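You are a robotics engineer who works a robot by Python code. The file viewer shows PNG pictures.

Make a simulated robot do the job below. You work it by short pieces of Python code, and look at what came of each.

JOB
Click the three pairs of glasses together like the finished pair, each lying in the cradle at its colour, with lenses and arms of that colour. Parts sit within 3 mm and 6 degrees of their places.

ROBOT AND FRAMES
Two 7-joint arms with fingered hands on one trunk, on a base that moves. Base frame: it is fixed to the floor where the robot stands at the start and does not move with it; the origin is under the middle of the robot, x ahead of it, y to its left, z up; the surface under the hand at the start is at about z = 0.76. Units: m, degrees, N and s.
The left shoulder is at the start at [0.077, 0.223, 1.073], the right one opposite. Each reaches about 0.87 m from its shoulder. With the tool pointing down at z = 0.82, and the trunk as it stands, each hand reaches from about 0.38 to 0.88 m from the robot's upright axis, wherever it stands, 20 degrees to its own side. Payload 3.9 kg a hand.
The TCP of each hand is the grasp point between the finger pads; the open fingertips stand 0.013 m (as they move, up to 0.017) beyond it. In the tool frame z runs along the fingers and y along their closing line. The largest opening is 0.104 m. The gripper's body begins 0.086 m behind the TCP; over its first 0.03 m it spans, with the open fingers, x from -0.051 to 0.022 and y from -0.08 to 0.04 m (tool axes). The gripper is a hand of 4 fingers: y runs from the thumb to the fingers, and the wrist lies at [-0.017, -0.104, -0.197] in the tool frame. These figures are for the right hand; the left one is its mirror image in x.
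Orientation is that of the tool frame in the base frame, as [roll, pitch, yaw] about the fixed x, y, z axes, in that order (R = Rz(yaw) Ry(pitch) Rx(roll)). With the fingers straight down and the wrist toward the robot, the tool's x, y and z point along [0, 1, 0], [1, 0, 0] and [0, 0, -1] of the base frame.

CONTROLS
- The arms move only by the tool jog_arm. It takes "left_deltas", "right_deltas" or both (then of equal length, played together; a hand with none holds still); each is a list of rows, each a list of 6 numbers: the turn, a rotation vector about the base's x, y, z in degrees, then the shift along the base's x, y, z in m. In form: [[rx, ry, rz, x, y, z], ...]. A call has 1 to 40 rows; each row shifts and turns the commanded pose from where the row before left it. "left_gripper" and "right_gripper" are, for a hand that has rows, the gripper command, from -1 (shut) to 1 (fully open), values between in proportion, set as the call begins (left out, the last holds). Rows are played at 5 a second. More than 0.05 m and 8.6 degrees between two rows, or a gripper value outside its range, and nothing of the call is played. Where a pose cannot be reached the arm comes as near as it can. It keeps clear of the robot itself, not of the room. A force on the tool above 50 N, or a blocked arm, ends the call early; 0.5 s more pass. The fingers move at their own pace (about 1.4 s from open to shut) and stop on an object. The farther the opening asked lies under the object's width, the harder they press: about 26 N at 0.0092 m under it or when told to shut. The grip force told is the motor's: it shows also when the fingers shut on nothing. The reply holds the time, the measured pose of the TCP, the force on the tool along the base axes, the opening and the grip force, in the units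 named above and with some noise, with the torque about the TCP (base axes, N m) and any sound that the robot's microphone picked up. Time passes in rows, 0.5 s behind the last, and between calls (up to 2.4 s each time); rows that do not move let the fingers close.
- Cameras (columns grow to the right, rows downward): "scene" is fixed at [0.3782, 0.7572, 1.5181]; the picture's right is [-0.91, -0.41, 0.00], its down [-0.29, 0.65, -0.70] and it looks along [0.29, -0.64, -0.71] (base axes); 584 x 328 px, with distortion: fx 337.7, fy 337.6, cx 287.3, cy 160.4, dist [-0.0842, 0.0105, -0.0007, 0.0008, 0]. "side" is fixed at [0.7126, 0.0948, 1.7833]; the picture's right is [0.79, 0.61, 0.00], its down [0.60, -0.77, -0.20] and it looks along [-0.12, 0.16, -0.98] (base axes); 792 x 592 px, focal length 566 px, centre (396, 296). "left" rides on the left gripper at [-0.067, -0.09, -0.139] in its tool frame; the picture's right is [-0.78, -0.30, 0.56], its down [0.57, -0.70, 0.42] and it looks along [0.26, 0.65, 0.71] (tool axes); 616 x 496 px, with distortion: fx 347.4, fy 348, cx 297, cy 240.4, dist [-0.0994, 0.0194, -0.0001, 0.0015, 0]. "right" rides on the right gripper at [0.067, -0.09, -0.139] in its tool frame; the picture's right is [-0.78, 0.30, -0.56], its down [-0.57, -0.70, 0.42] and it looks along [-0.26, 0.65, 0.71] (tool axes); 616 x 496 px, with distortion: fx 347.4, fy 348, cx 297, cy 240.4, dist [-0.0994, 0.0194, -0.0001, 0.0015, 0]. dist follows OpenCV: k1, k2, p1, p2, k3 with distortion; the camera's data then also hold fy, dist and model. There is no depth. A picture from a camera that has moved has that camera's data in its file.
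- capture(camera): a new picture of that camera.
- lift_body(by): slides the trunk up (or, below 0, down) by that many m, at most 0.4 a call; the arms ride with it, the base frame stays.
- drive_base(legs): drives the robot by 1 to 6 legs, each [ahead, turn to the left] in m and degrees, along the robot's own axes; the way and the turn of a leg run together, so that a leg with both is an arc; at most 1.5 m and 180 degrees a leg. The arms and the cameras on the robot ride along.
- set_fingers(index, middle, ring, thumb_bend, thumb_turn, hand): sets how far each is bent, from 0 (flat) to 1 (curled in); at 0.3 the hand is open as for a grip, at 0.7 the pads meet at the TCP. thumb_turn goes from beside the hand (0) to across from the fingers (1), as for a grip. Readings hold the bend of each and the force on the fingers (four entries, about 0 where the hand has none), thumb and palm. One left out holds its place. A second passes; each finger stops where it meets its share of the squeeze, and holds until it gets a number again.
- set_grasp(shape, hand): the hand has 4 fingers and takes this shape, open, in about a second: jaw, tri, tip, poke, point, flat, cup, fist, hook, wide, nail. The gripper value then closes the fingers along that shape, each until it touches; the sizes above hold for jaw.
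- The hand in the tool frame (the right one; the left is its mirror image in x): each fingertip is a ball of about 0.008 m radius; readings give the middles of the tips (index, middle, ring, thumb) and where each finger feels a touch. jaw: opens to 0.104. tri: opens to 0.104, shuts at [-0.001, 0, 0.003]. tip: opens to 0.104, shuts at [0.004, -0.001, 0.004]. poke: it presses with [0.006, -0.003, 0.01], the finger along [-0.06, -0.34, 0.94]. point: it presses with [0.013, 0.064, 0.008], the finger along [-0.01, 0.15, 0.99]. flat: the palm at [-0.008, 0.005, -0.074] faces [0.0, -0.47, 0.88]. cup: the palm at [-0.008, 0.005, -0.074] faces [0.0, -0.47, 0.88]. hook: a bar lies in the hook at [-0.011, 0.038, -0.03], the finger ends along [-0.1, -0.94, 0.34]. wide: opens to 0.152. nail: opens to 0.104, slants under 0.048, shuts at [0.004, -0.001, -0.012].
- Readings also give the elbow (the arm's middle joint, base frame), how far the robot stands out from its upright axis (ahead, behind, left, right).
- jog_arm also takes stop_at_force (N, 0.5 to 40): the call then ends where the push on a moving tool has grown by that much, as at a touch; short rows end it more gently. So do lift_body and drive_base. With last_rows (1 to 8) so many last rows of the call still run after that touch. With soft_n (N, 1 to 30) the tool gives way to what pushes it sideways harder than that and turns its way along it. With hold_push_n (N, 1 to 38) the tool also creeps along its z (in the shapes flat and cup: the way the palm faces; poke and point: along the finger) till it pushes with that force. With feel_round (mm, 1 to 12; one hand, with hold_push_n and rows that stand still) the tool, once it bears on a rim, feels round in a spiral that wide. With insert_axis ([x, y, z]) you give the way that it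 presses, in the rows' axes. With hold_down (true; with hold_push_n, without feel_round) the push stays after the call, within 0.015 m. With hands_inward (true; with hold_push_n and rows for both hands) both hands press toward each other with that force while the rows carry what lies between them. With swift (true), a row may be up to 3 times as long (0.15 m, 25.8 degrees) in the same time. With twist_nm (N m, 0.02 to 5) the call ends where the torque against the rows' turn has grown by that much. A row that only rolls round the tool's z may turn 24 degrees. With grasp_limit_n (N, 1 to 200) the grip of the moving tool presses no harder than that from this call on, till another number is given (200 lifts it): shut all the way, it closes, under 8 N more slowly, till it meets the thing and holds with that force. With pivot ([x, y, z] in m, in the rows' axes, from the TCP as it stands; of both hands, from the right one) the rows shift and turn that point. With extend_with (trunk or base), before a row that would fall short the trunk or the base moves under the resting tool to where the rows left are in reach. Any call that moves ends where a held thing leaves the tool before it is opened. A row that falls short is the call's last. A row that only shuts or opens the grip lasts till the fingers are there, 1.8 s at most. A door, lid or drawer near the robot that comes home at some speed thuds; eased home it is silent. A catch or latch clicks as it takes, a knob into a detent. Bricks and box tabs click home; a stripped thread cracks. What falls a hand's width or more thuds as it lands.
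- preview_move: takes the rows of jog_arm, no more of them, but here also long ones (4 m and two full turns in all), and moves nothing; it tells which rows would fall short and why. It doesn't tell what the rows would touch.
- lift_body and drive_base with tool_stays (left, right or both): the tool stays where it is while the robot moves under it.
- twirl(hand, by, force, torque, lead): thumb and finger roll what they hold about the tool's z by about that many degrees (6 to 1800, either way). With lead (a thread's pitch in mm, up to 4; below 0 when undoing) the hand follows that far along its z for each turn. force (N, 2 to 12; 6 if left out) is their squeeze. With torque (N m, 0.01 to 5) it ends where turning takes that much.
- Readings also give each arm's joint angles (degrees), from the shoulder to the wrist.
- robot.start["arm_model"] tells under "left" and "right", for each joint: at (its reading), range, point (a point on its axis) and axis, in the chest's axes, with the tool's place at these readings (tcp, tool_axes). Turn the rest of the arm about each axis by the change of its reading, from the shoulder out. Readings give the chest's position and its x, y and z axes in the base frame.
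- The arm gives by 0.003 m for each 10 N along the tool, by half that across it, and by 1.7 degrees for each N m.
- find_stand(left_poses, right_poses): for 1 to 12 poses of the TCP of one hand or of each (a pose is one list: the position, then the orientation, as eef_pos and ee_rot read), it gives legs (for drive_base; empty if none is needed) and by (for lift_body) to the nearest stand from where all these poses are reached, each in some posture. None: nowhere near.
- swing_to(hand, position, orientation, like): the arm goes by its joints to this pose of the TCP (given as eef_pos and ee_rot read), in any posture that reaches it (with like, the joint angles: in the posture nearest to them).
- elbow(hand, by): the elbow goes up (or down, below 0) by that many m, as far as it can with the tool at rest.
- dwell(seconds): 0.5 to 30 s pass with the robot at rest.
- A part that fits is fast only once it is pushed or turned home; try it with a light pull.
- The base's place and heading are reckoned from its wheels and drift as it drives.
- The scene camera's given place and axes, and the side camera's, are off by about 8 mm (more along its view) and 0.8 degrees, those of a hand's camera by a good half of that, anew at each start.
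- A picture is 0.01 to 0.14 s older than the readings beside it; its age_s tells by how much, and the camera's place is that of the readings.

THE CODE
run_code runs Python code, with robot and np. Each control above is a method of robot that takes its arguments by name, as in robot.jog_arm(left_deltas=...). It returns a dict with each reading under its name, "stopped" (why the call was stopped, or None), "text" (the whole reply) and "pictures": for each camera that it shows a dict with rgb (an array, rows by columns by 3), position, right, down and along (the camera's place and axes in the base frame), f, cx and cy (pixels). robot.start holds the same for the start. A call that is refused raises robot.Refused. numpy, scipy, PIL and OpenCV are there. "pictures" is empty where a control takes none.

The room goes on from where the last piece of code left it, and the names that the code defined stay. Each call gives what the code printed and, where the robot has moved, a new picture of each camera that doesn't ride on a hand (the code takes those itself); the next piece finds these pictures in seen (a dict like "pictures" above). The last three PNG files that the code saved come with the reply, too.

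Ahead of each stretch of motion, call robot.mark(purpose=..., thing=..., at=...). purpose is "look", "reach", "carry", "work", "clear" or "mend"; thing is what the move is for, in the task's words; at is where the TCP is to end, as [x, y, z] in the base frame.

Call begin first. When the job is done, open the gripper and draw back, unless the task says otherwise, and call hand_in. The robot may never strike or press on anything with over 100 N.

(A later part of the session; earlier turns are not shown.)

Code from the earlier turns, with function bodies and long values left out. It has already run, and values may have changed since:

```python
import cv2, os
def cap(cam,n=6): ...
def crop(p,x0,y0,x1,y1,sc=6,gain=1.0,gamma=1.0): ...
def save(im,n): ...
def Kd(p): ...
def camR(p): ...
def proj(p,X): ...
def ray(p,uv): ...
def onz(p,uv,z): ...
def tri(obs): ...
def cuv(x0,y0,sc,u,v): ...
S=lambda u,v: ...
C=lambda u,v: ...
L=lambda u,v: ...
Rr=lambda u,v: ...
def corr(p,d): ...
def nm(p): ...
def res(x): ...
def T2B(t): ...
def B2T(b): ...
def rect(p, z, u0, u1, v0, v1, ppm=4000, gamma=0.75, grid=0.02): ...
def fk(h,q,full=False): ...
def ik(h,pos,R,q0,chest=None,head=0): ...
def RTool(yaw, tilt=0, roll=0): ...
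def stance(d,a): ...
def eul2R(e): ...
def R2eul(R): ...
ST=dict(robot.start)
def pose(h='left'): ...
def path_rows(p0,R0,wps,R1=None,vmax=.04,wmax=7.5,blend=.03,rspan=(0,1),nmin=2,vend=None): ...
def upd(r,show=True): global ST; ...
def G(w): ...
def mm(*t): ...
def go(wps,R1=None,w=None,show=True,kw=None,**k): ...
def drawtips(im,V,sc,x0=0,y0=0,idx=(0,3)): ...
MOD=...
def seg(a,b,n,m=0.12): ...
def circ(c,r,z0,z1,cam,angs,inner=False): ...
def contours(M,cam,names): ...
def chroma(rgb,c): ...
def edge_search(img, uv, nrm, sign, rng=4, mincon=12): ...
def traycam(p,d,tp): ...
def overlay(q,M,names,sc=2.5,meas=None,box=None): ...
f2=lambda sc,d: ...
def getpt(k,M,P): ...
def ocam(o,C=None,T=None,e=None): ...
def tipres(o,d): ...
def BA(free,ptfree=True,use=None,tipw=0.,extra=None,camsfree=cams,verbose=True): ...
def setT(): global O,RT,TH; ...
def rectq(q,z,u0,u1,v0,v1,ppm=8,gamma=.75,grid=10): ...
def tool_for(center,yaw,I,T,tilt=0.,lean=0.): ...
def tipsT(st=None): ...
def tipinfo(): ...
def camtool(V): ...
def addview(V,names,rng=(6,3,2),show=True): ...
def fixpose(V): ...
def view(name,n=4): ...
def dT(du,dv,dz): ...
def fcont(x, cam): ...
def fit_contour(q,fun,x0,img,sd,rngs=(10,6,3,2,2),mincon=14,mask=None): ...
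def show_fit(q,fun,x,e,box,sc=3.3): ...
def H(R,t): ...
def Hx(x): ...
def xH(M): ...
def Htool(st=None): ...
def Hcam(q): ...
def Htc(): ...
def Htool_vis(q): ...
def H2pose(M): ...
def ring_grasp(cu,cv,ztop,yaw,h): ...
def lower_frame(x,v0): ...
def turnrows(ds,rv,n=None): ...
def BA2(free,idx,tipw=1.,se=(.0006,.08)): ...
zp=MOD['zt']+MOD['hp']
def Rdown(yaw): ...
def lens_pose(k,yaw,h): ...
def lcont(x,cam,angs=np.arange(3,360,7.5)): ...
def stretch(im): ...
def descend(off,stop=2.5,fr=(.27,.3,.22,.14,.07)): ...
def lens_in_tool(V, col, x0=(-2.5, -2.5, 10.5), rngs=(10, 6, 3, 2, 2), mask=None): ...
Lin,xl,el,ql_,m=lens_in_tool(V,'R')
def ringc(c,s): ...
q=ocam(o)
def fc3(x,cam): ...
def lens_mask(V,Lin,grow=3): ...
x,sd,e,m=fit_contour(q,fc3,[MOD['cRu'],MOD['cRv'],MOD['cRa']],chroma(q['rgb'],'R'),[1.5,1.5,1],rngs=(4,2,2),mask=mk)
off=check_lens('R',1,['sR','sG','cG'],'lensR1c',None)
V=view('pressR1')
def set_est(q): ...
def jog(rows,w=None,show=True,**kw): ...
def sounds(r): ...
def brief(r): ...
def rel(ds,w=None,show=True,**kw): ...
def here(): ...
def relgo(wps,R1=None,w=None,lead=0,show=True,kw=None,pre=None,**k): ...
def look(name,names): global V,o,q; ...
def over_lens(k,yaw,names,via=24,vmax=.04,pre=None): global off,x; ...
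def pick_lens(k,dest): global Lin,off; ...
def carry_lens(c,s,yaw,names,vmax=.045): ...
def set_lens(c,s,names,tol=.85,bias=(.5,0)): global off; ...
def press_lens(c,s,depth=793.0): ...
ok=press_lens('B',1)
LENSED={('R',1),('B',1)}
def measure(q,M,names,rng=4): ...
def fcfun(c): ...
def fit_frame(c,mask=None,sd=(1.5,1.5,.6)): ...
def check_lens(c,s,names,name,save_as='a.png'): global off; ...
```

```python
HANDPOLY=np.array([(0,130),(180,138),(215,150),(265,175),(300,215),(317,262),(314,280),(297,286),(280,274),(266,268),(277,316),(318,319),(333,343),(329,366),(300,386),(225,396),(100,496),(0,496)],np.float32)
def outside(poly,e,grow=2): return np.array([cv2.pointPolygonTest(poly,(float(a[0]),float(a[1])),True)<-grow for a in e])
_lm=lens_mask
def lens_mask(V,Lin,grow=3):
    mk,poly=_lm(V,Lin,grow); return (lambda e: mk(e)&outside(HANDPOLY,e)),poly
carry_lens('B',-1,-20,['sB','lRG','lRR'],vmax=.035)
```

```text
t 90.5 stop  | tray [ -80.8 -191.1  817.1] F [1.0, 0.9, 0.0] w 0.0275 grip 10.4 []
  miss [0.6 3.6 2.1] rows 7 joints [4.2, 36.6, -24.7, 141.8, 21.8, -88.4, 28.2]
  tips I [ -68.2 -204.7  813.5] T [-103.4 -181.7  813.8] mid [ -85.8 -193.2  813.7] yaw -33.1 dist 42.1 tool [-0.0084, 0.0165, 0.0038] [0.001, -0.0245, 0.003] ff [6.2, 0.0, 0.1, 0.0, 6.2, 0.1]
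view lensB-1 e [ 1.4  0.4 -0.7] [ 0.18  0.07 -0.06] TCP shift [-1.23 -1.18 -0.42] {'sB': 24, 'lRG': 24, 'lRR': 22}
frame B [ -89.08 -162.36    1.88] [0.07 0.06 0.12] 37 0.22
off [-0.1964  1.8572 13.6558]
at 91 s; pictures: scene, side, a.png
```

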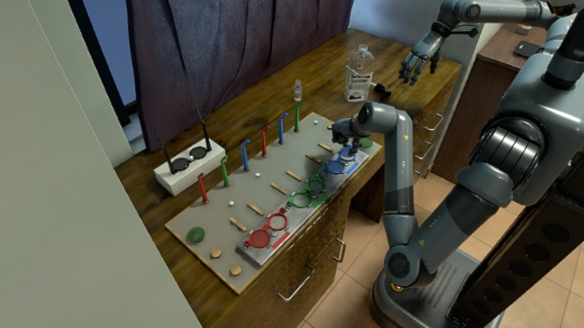

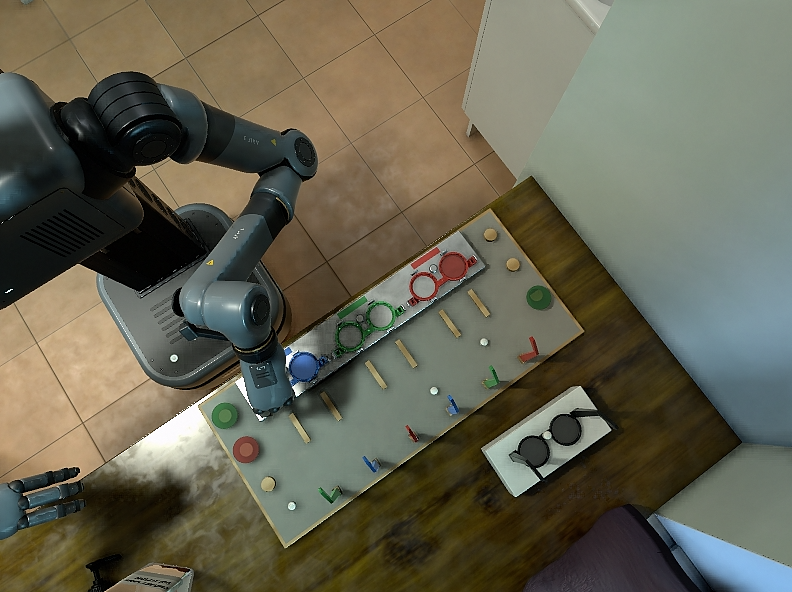

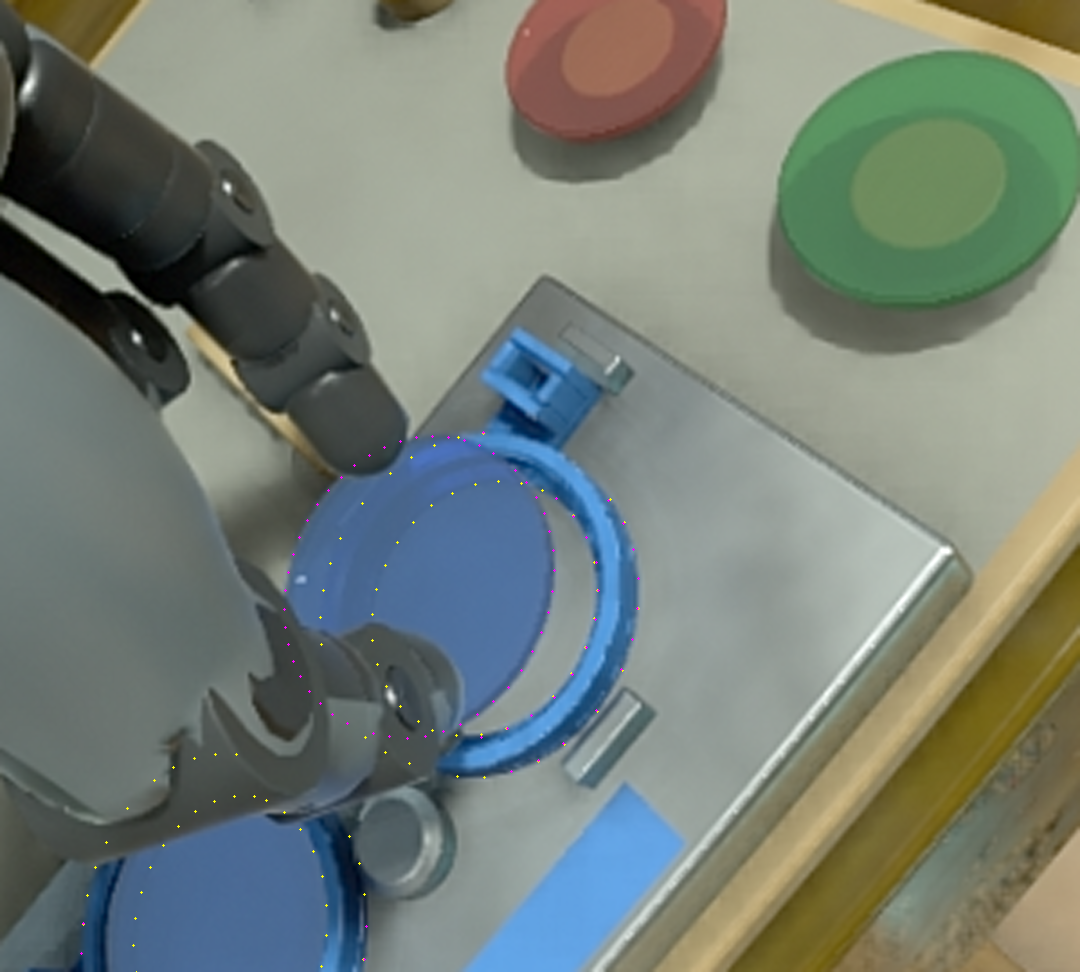

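```python
set_lens('B',-1,['sB','lRG','lRR'])
```

```text
t 91.8 stop  | tray [ -82.1 -195.5  805.2] F [-0.1, 0.9, -0.2] w 0.0275 grip 10.2 []
  tips I [ -69.5 -209.   801.5] T [-104.7 -186.1  802. ] mid [ -87.1 -197.6  801.8] yaw -33.1 dist 42.1 tool [-0.0084, 0.0165, 0.0038] [0.001, -0.0245, 0.003] ff [6.6, 0.0, 0.0, 0.0, 6.3, 0.1]
view setB-1 e [0.6 1.2 0.6] [ 0.13  0.02 -0.03] TCP shift [-0.22  0.24 -1.22] {'sB': 24, 'lRG': 24, 'lRR': 22}
frame B [ -89.1  -163.02    1.62] [0.07 0.08 0.12] 25 0.09
off [-0.3225 -0.4082  0.9577]
t 93.4 stop  | tray [ -80.9 -196.   809.2] F [0.2, 0.0, -0.5] w 0.0349 grip 0.0 []
  tips I [ -61.1 -213.6  805.2] T [-105.6 -187.1  805.7] mid [ -83.3 -200.4  805.4] yaw -30.8 dist 51.8 tool [-0.0097, 0.0246, 0.0042] [-0.0002, -0.0263, 0.0033] ff [0.0, 0.1, 0.0, 0.1, 0.0, 0.1]
view relB-1 e [-0.1  0.8  0.6] [ 0.15 -0.02  0.01] TCP shift [ 0.41  0.39 -0.54] {'sB': 24, 'lRG': 24, 'lRR': 22}
at 93 s; pictures: scene, side, a.png, b.png
```

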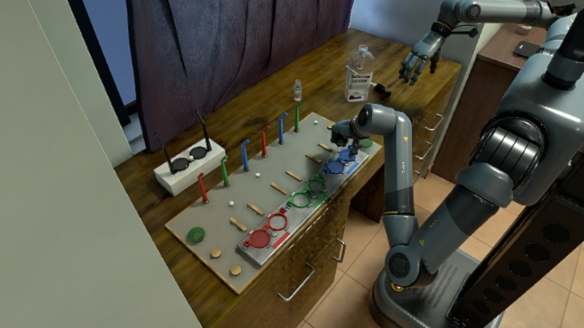

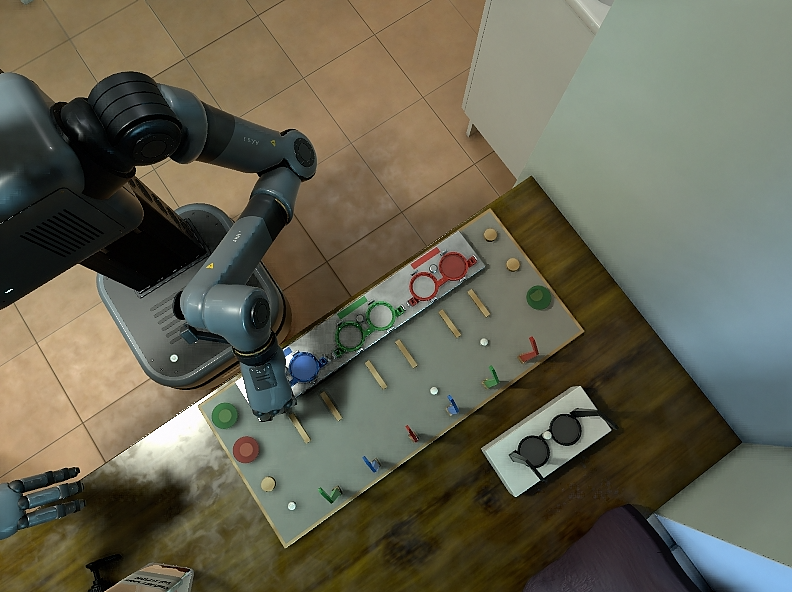

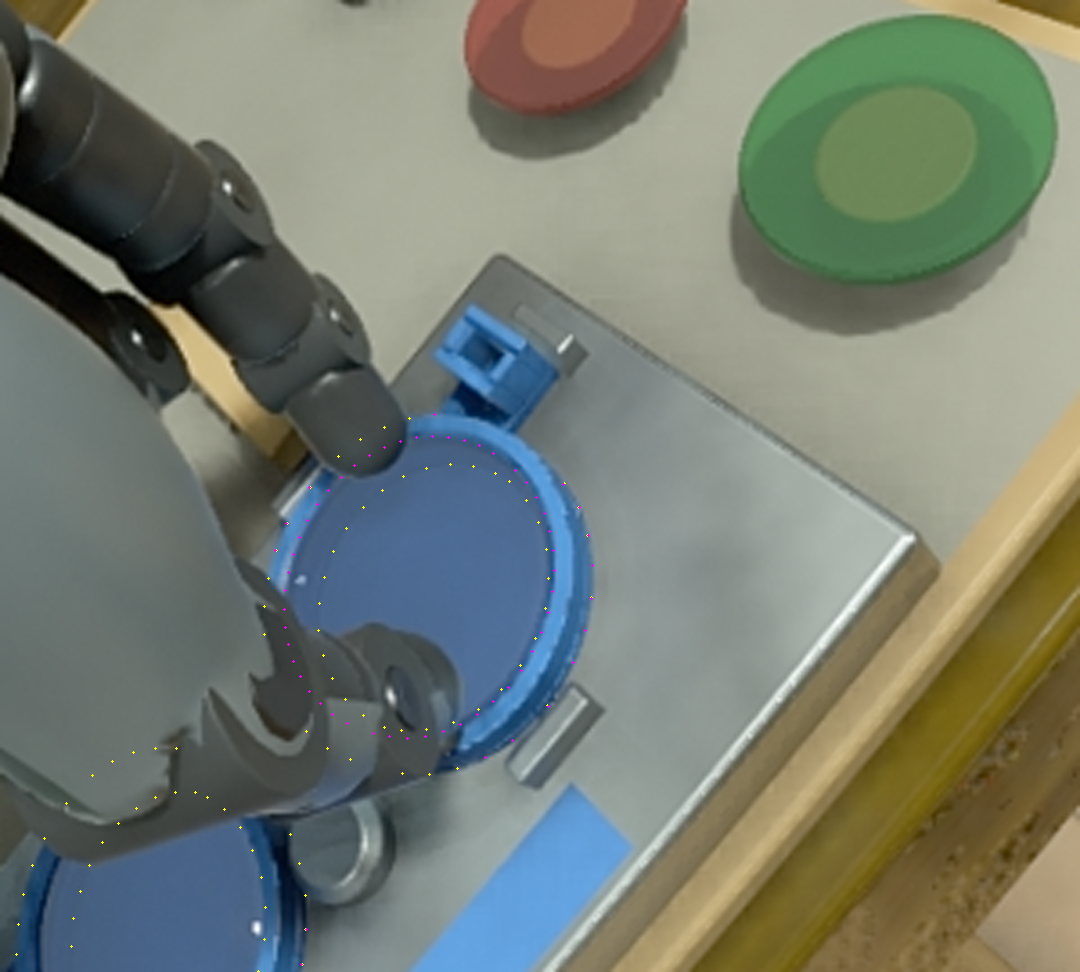

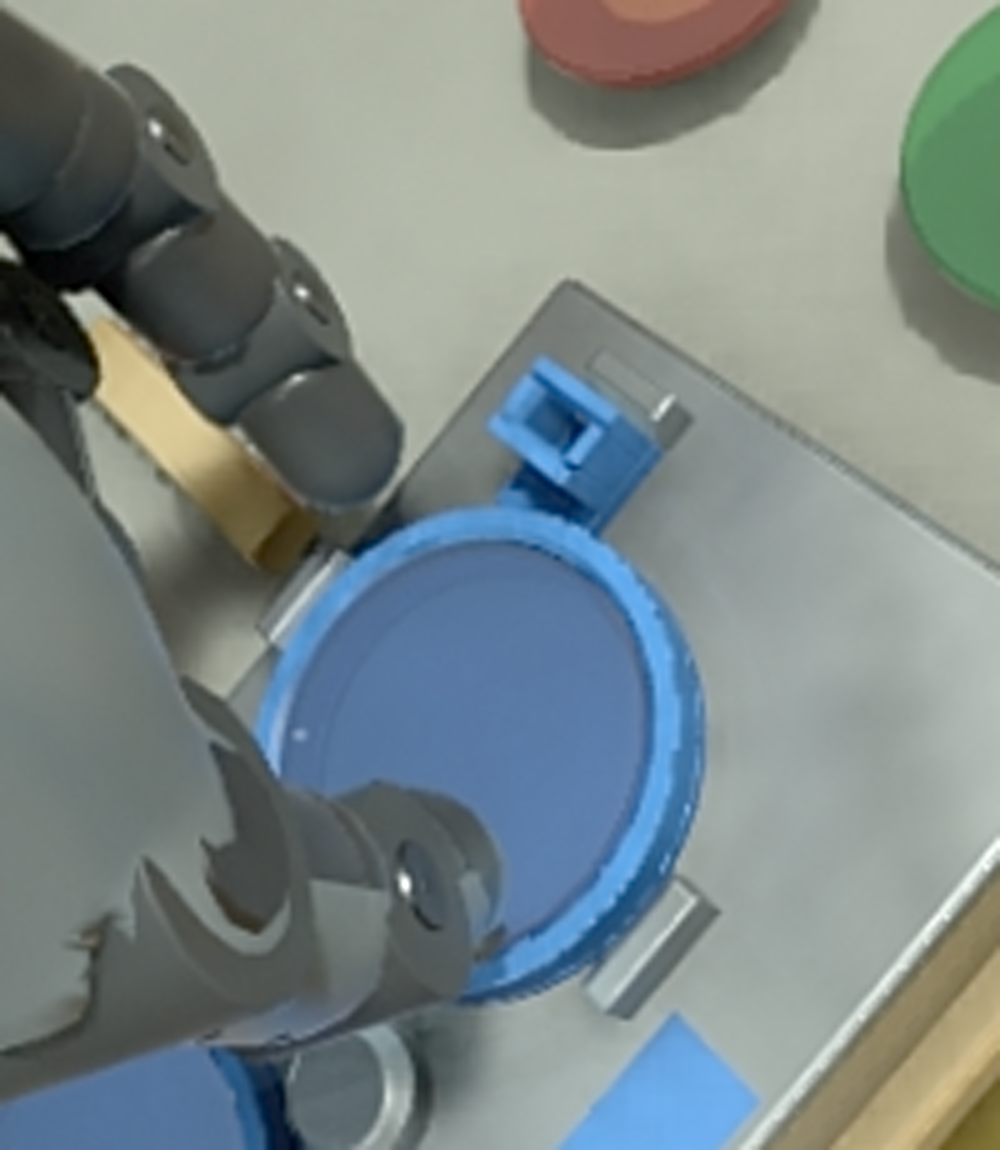

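```python
def press_lens(c,s,depth=793.5):
    p,R=here(); pt=B2T(p+R@np.array([-.005,-.007,.0127]))*1000; d=ringc(c,s)-pt; z=B2T(p)[2]*1000
    robot.mark(purpose='work',thing={'R':'red','G':'green','B':'blue'}[c]+' lens',at=(p+dT(d[0],d[1],803.5-z)).tolist())
    n=7; r=rel([(d[0]/2,d[1]/2,0)]*2+[(0,0,(depth-z)/n)]*n+[(0,0,0)],w=.004,stop_at_force=22); tipinfo()
    ok='snap' in r['text']
    if ok: LENSED.add((c,s))
    return ok
if press_lens('B',-1):
    over_lens('RR',-20,['lRR','lRG','sB'],vmax=.035,pre=[(0,0,6),(0,0,7)])
```

```text
t 95.9 stop  | tray [ -82.7 -194.7  804.3] F [-5.3, 5.2, 19.9] w 0.0041 grip 0.0 ['heard: snap']
  tips I [ -76.7 -204.5  800.5] T [ -94.4 -189.4  800.4] mid [ -85.6 -197.   800.4] yaw -40.5 dist 23.2 tool [-0.0071, 0.009, 0.0039] [0.0009, -0.0128, 0.0038] ff [0.0, 0.1, 0.1, 0.1, 20.1, 0.1]
t 98.0 stop  | tray [ -29.7 -288.4  804.2] F [-0.7, 0.0, -0.8] w 0.042 grip 0.1 []
  miss [-2.8 -1.4  0.6] rows 8 joints [21.0, 26.6, -38.5, 125.5, 15.4, -89.2, 36.4]
  tips I [  -7.2 -305.4  800.1] T [ -57.3 -278.8  801.3] mid [ -32.3 -292.1  800.7] yaw -28.0 dist 56.7 tool [-0.0084, 0.0269, 0.0043] [-0.0002, -0.0292, 0.0027] ff [0.1, 0.1, 0.0, 0.0, 0.1, 0.0]
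view overRR e [0.7 0.8 0.2] [ 0.02 -0.23 -0.08] TCP shift [-0.2   0.56 -0.46] {'lRR': 19, 'lRG': 24}
lens [ -28.92 -289.86  782.54    0.11    0.01] [0.18 0.07 0.25 0.22 0.25] 39 0.05
off [-3.0544 -0.932  12.2092]
at 98 s; pictures: scene, side, a.png
```

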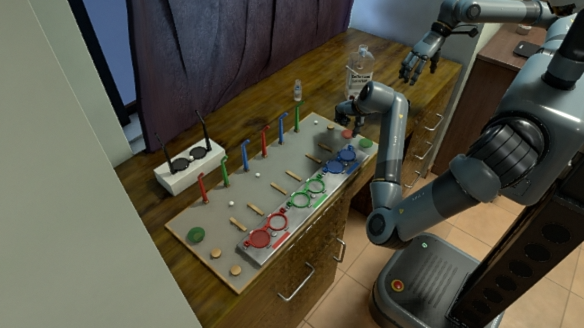

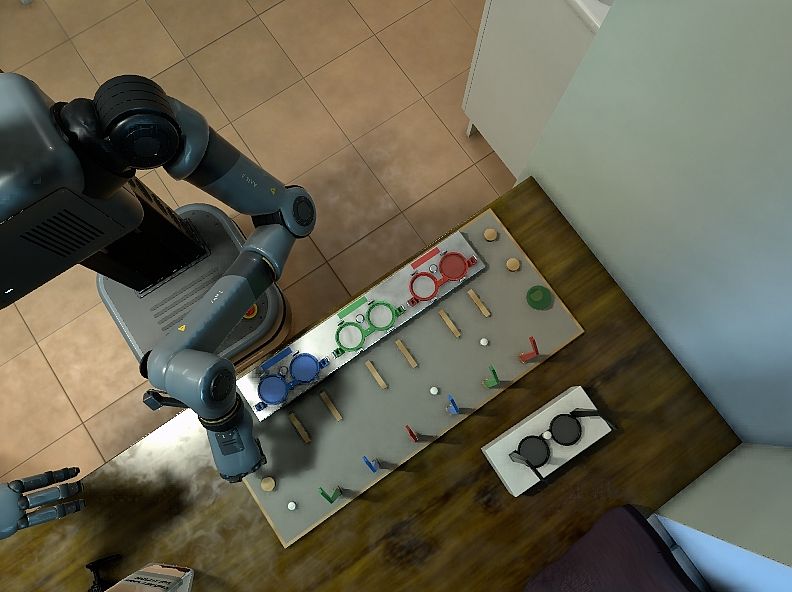

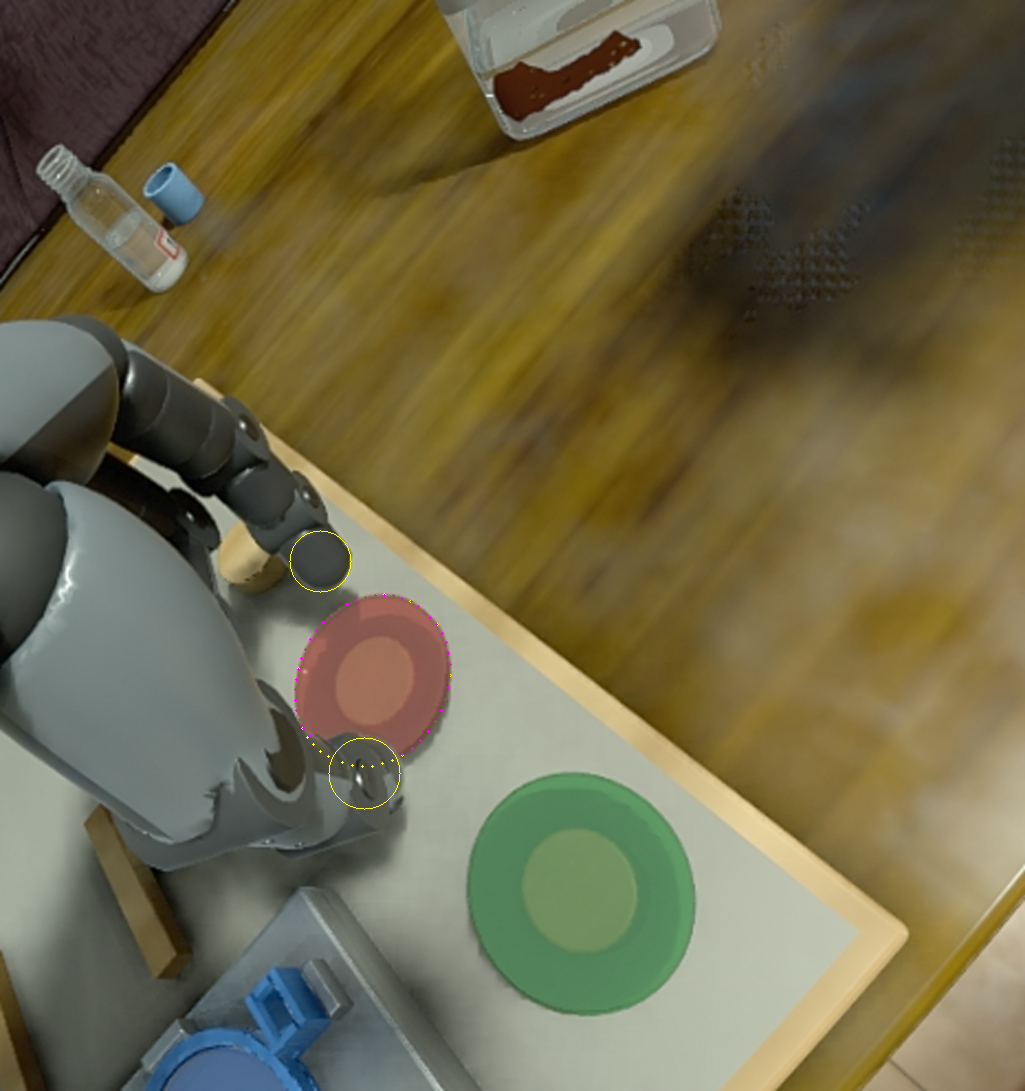

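```python
x=x.copy(); x[0]-=0.8
if pick_lens('RR',ringc('R',-1)):
    os.replace('a.png','b.png')
    carry_lens('R',-1,-5,['sR','sG','cG'])
```

```text
t 99.4 stop  | tray [ -26.7 -287.6  792.7] F [0.5, -0.9, 0.6] w 0.042 grip 0.0 []
  tips I [  -4.1 -304.6  788.6] T [ -54.2 -277.9  789.8] mid [ -29.2 -291.3  789.2] yaw -28.0 dist 56.7 tool [-0.0084, 0.0269, 0.0043] [-0.0002, -0.0292, 0.0027] ff [0.1, 0.1, 0.0, 0.0, 0.0, 0.0]
t 100.9 stop  | tray [ -26.7 -287.2  792.6] F [0.5, 0.0, 2.7] w 0.0283 grip 10.3 []
  tips I [ -11.9 -301.2  790.1] T [ -48.2 -280.4  790.8] mid [ -30.1 -290.8  790.5] yaw -29.8 dist 41.9 tool [-0.0082, 0.0186, 0.0027] [-0.0009, -0.0226, 0.0016] ff [6.6, 0.1, 0.0, 0.0, 6.0, 0.0]
[[-0.0047, 0.0193, 0.0111], None, None, [0.0002, -0.024, 0.0121]]
t 102.5 stop  | tray [ -26.2 -287.7  824.7] F [-0.4, -0.4, 0.3] w 0.0291 grip 9.6 []
  tips I [ -10.7 -301.5  822. ] T [ -47.8 -280.9  823. ] mid [ -29.2 -291.2  822.5] yaw -29.1 dist 42.5 tool [-0.0078, 0.0193, 0.0028] [-0.0009, -0.0226, 0.0016] ff [6.2, 0.0, 0.0, 0.0, 6.6, 0.0]
[[-0.0043, 0.0192, 0.0115], None, None, [-0.0005, -0.0252, 0.0114]]
Lin [-1.6963 -2.8    10.4593] [-1.4104 -0.1031] 28 0.13
t 105.7 stop  | tray [-82.3 127.3 812.8] F [-1.3, -0.6, 0.0] w 0.0293 grip 10.0 []
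  miss [ 3.  -2.3 -2.1] rows 14 joints [-13.8, 40.6, 25.5, 124.6, 51.1, -80.6, -1.7]
  tips I [-63.7 117.8 810.2] T [-104.9  128.4  810.9] mid [-84.3 123.1 810.6] yaw -14.5 dist 42.5 tool [-0.0078, 0.0193, 0.0028] [-0.0009, -0.0226, 0.0016] ff [5.8, 0.0, 0.0, 0.0, 6.0, 0.0]
view lensR-1 e [-1.6 -1.   0.2] [-0.26  0.28  0.11] TCP shift [0.43 0.44 0.51] {'sR': 24, 'sG': 15, 'cG': 52}
frame R [-87.72 160.78  -0.32] [0.07 0.1  0.12] 29 0.26
off [ 3.1638 -1.4883 10.4223]
at 106 s; pictures: scene, side, b.png, a.png
```

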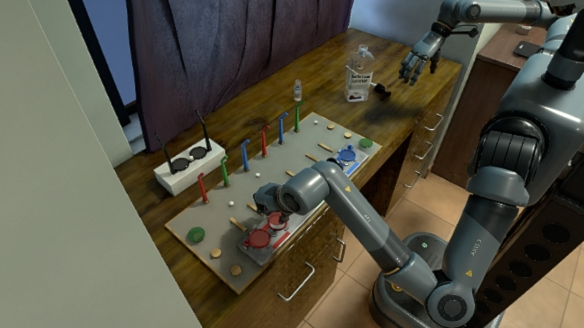

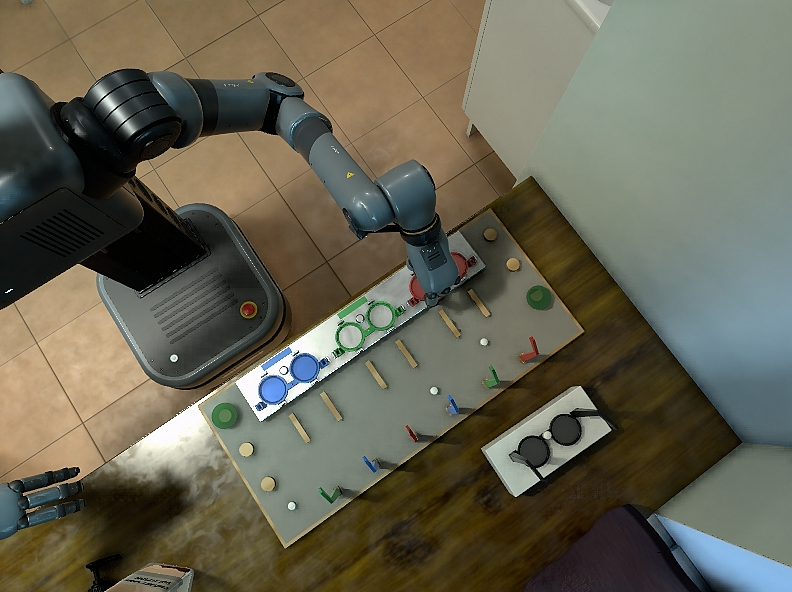

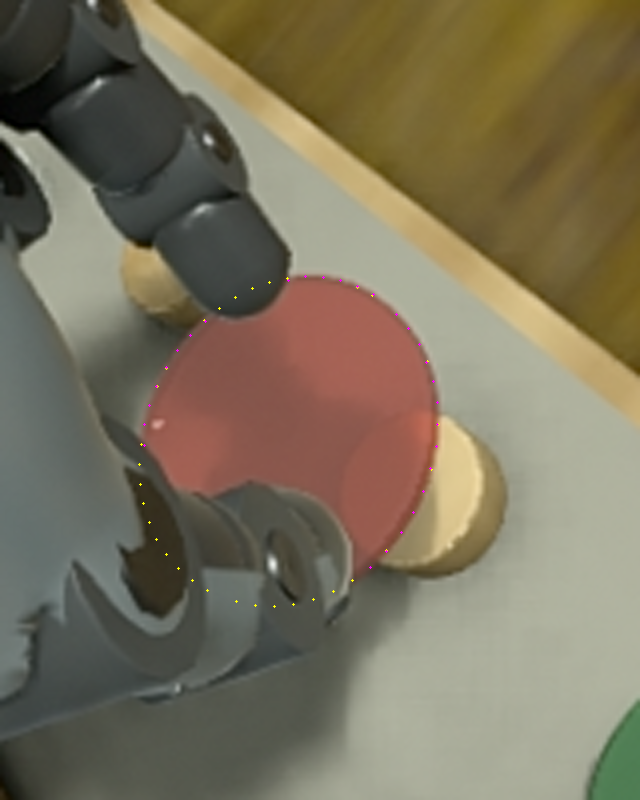

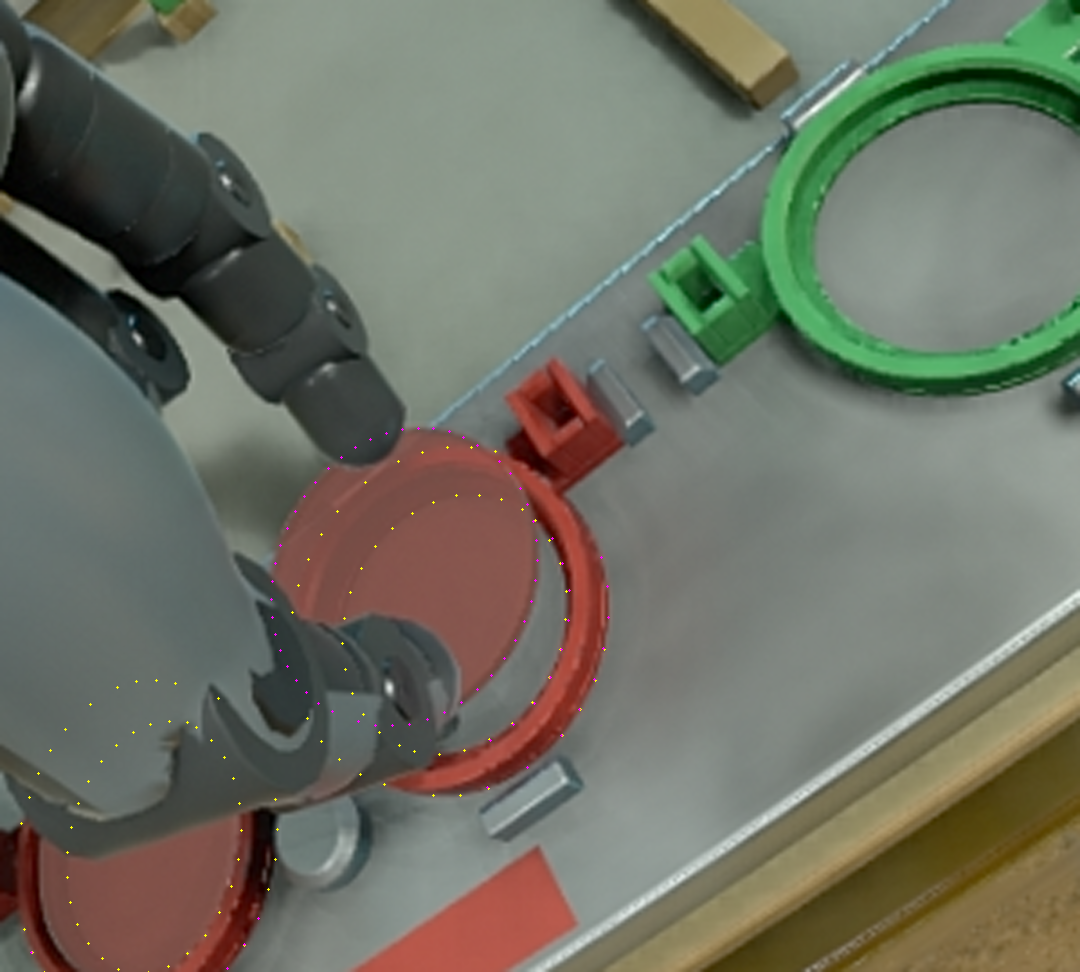

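```python
fit_frame('G')
set_lens('R',-1,['sR','sG','cG'],bias=(0,0))
```

```text
frame G [-88.3    0.16  -0.54] [0.04 0.04 0.07] 83 0.25
t 107.1 stop  | tray [-86.6 130.7 805.6] F [-1.0, -0.1, -0.7] w 0.0293 grip 10.0 []
  tips I [-68.  121.2 802.9] T [-109.1  131.8  803.8] mid [-88.6 126.5 803.4] yaw -14.5 dist 42.5 tool [-0.0078, 0.0193, 0.0028] [-0.0009, -0.0226, 0.0016] ff [5.8, 0.0, 0.0, 0.0, 6.1, 0.1]
view setR-1 e [-0.2 -1.  -0.2] [-0.13  0.08  0.01] TCP shift [ 0.23 -0.46  0.44] {'sR': 24, 'sG': 15, 'cG': 53}
frame R [-87.61 160.95  -0.23] [0.07 0.1  0.13] 19 0.11
off [-1.4418  0.86    3.1405]
t 107.6 stop  | tray [-85.3 130.3 805.5] F [-0.1, -0.9, -0.1] w 0.0293 grip 10.2 []
view setR-1 e [-0.2 -1.1 -0. ] [-0.19  0.04  0.11] TCP shift [ 0.26 -0.22  0.35] {'sR': 24, 'sG': 15, 'cG': 52}
frame R [-87.61 160.8   -0.29] [0.08 0.1  0.14] 23 0.22
off [-0.1126  0.891   2.9439]
t 107.9 stop  | tray [-85.4 130.3 805.5] F [-0.3, -0.2, -0.1] w 0.0293 grip 9.8 []
view setR-1 e [-0.2 -1.1  0.1] [-0.17  0.02  0.11] TCP shift [ 0.47 -0.16  0.33] {'sR': 24, 'sG': 15, 'cG': 53}
frame R [-87.63 160.84  -0.34] [0.07 0.1  0.13] 25 0.2
off [0.0559 0.8961 2.9223]
NOT RELEASED
at 108 s; pictures: scene, side, a.png
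```

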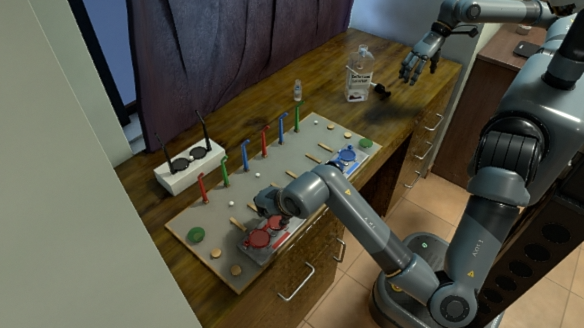

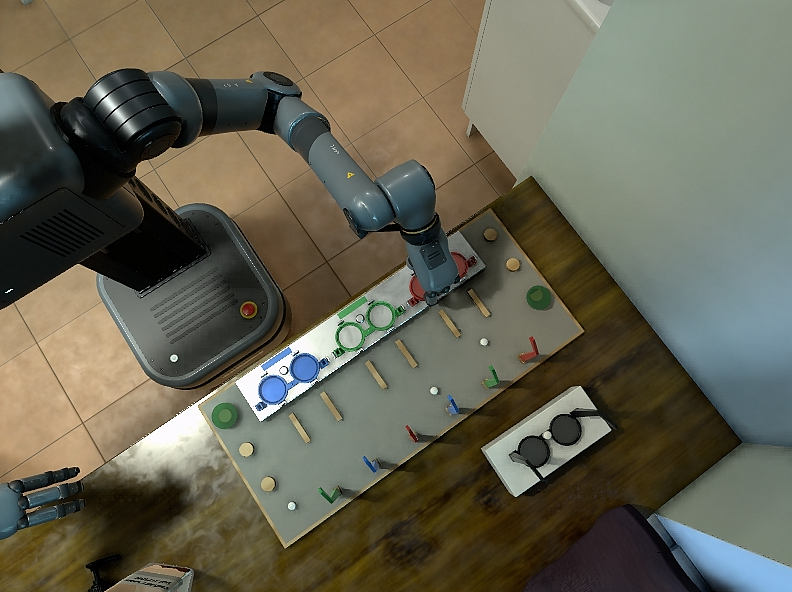

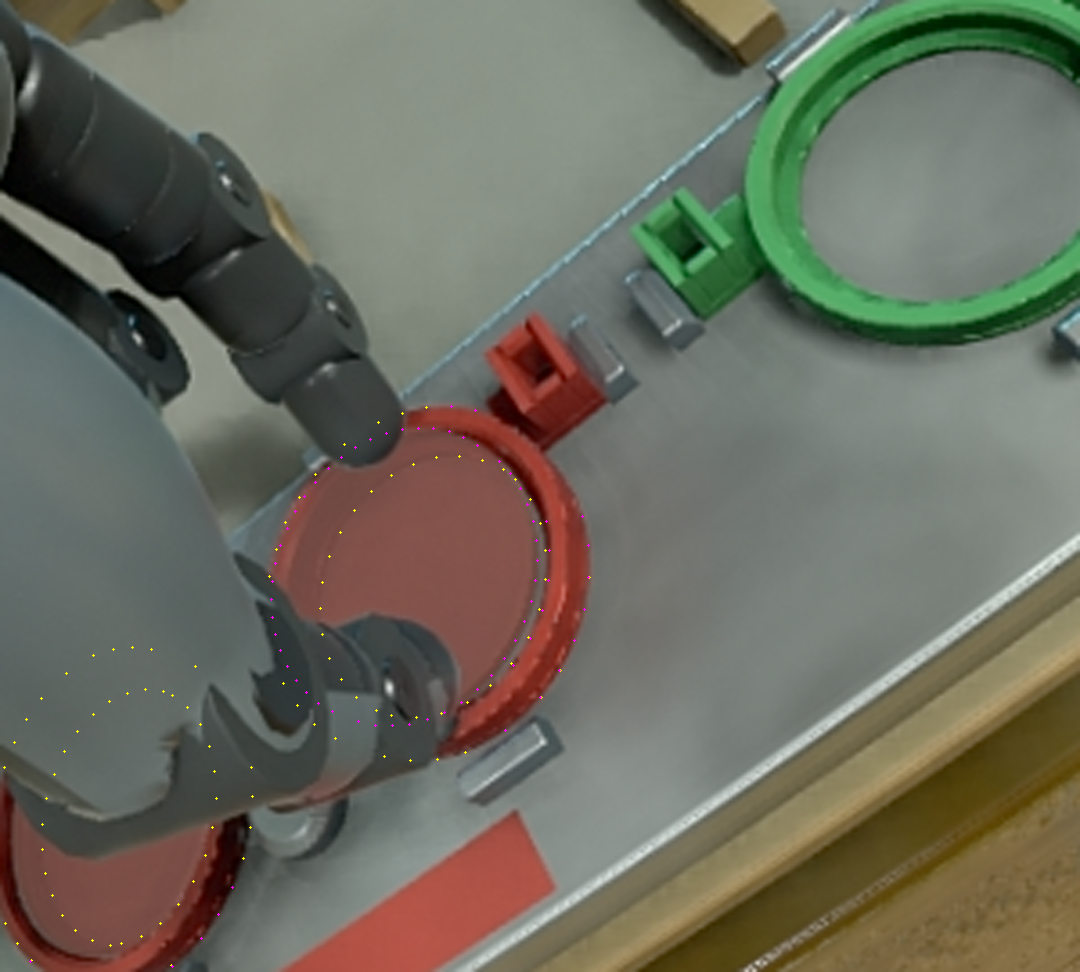

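```python
r=rel([(0,.4,-.8),(0,0,-.7)],stop_at_force=3); names=['sR','sG','cG']
check_lens('R',-1,names,'setR-1',None)
if np.hypot(off[0],off[1])<1.15:
    r=rel([(0,0,0),(0,0,0),(0,0,2.5),(0,0,2.5)],w=.034); tipinfo()
    look('relR-1',names)
save(crop(V,230,170,430,400,5,gamma=.7),'b.png')
```

```text
t 108.5 stop  | tray [-84.5 130.8 804.5] F [0.4, 0.3, 1.0] w 0.0293 grip 9.2 []
view setR-1 e [ 0.1 -0.6 -0. ] [-0.16  0.16  0.04] TCP shift [-0.2  -0.49 -0.2 ] {'sR': 24, 'sG': 15, 'cG': 52}
frame R [-87.59 160.96  -0.23] [0.07 0.1  0.13] 21 0.13
off [0.1733 0.9216 1.3961]
t 110.1 stop  | tray [-84.7 129.6 810.3] F [0.1, -0.3, -0.3] w 0.0334 grip 0.1 []
  tips I [-60.5 117.7 805.5] T [-111.2  131.5  807.7] mid [-85.8 124.6 806.6] yaw -15.2 dist 52.6 tool [-0.0097, 0.0251, 0.0051] [-0.0005, -0.0266, 0.0023] ff [0.1, 0.0, 0.0, 0.0, 0.1, 0.0]
view relR-1 e [-0.3 -0.3  0.9] [-0.18  0.05  0.12] TCP shift [ 0.5   0.48 -0.55] {'sR': 24, 'sG': 15, 'cG': 52}
at 110 s; pictures: scene, side, b.png
```

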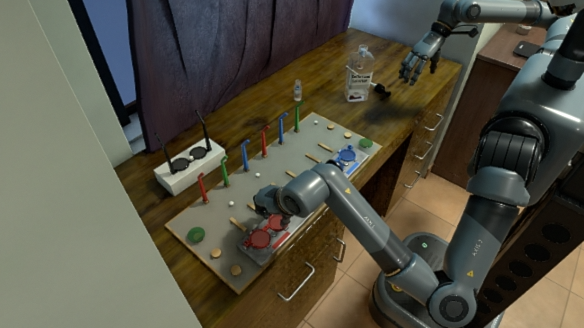

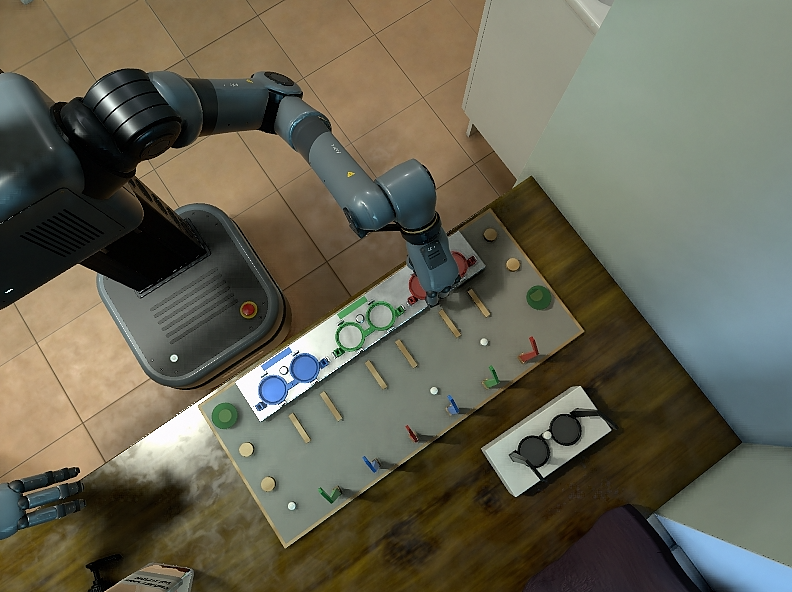

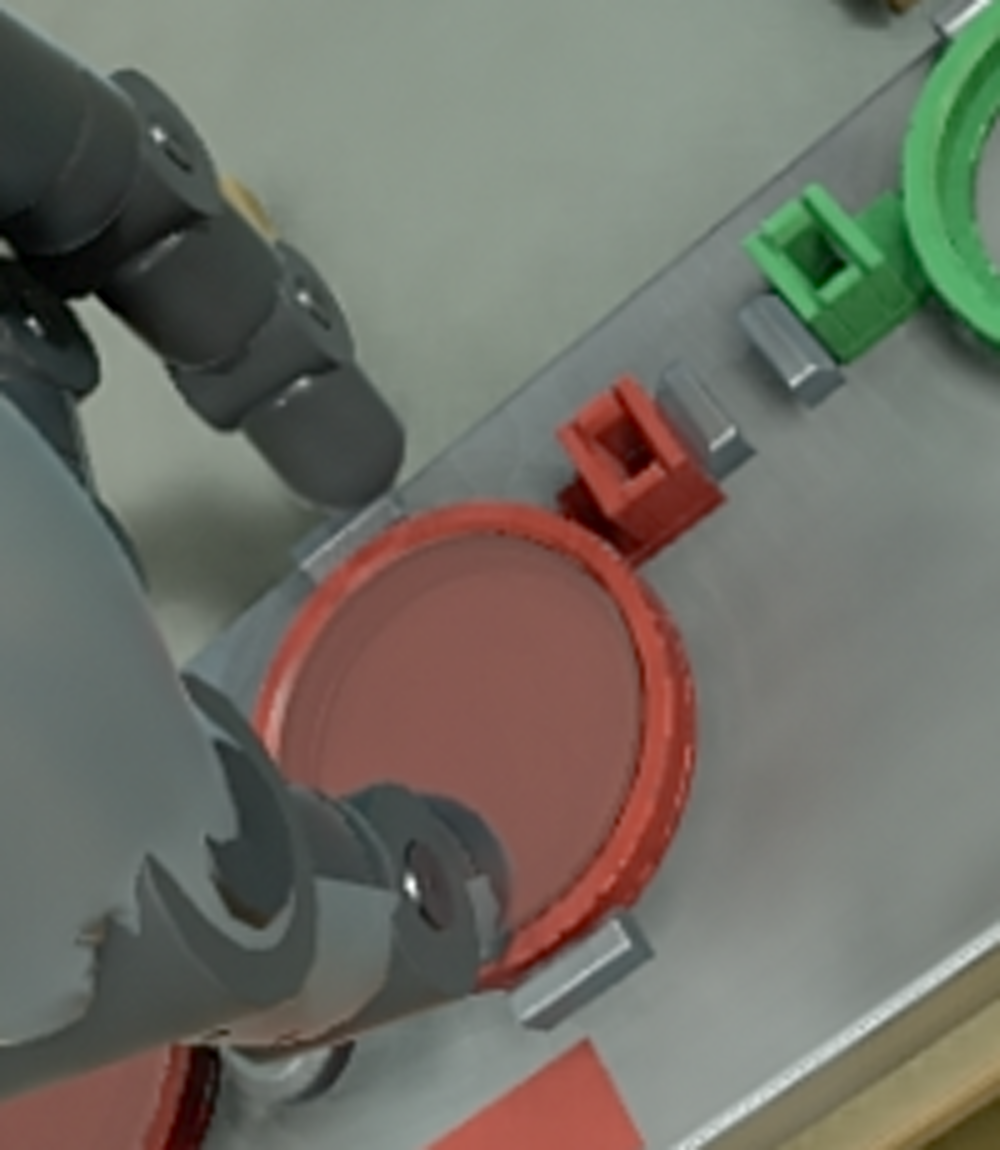

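```python
if press_lens('R',-1):
    over_lens('LG',0,['lLG'],vmax=.04,pre=[(0,0,6),(0,0,7)])
```

```text
t 112.6 stop  | tray [-82.3 132.3 803.1] F [-2.2, 1.7, 18.0] w 0.006 grip 0.0 ['heard: snap']
  tips I [-73.8 123.1 799.1] T [-92.6 135.5 800. ] mid [-83.2 129.3 799.6] yaw -33.3 dist 22.5 tool [-0.0084, 0.0092, 0.004] [0.0022, -0.0106, 0.003] ff [0.0, 0.0, 0.0, 0.0, 17.9, 0.1]
t 115.2 stop  | tray [ 46.9 292.  803.4] F [1.2, -0.3, -0.6] w 0.0411 grip 0.1 []
  miss [-1.5 -0.9 -0.2] rows 10 joints [20.3, 54.6, 14.0, 68.4, 57.7, -71.4, -20.0]
  tips I [ 74.2 283.  799.6] T [ 18.2 291.9 800.8] mid [ 46.2 287.4 800.2] yaw -9.1 dist 56.7 tool [-0.009, 0.0273, 0.0038] [-0.0001, -0.0287, 0.0027] ff [0.0, 0.0, 0.0, 0.0, 0.0, 0.0]
view overLG e [ 0.3  0.5 -0.5] [-0.02  0.02 -0.  ] TCP shift [-0.84 -0.11 -0.1 ] {'lLG': 19}
lens [ 47.46 289.47 782.65  -0.     0.06] [0.2  0.1  0.26 0.26 0.25] 32 0.09
off [-2.4042 -1.0716 11.6888]
at 115 s; pictures: scene, side, a.png
```

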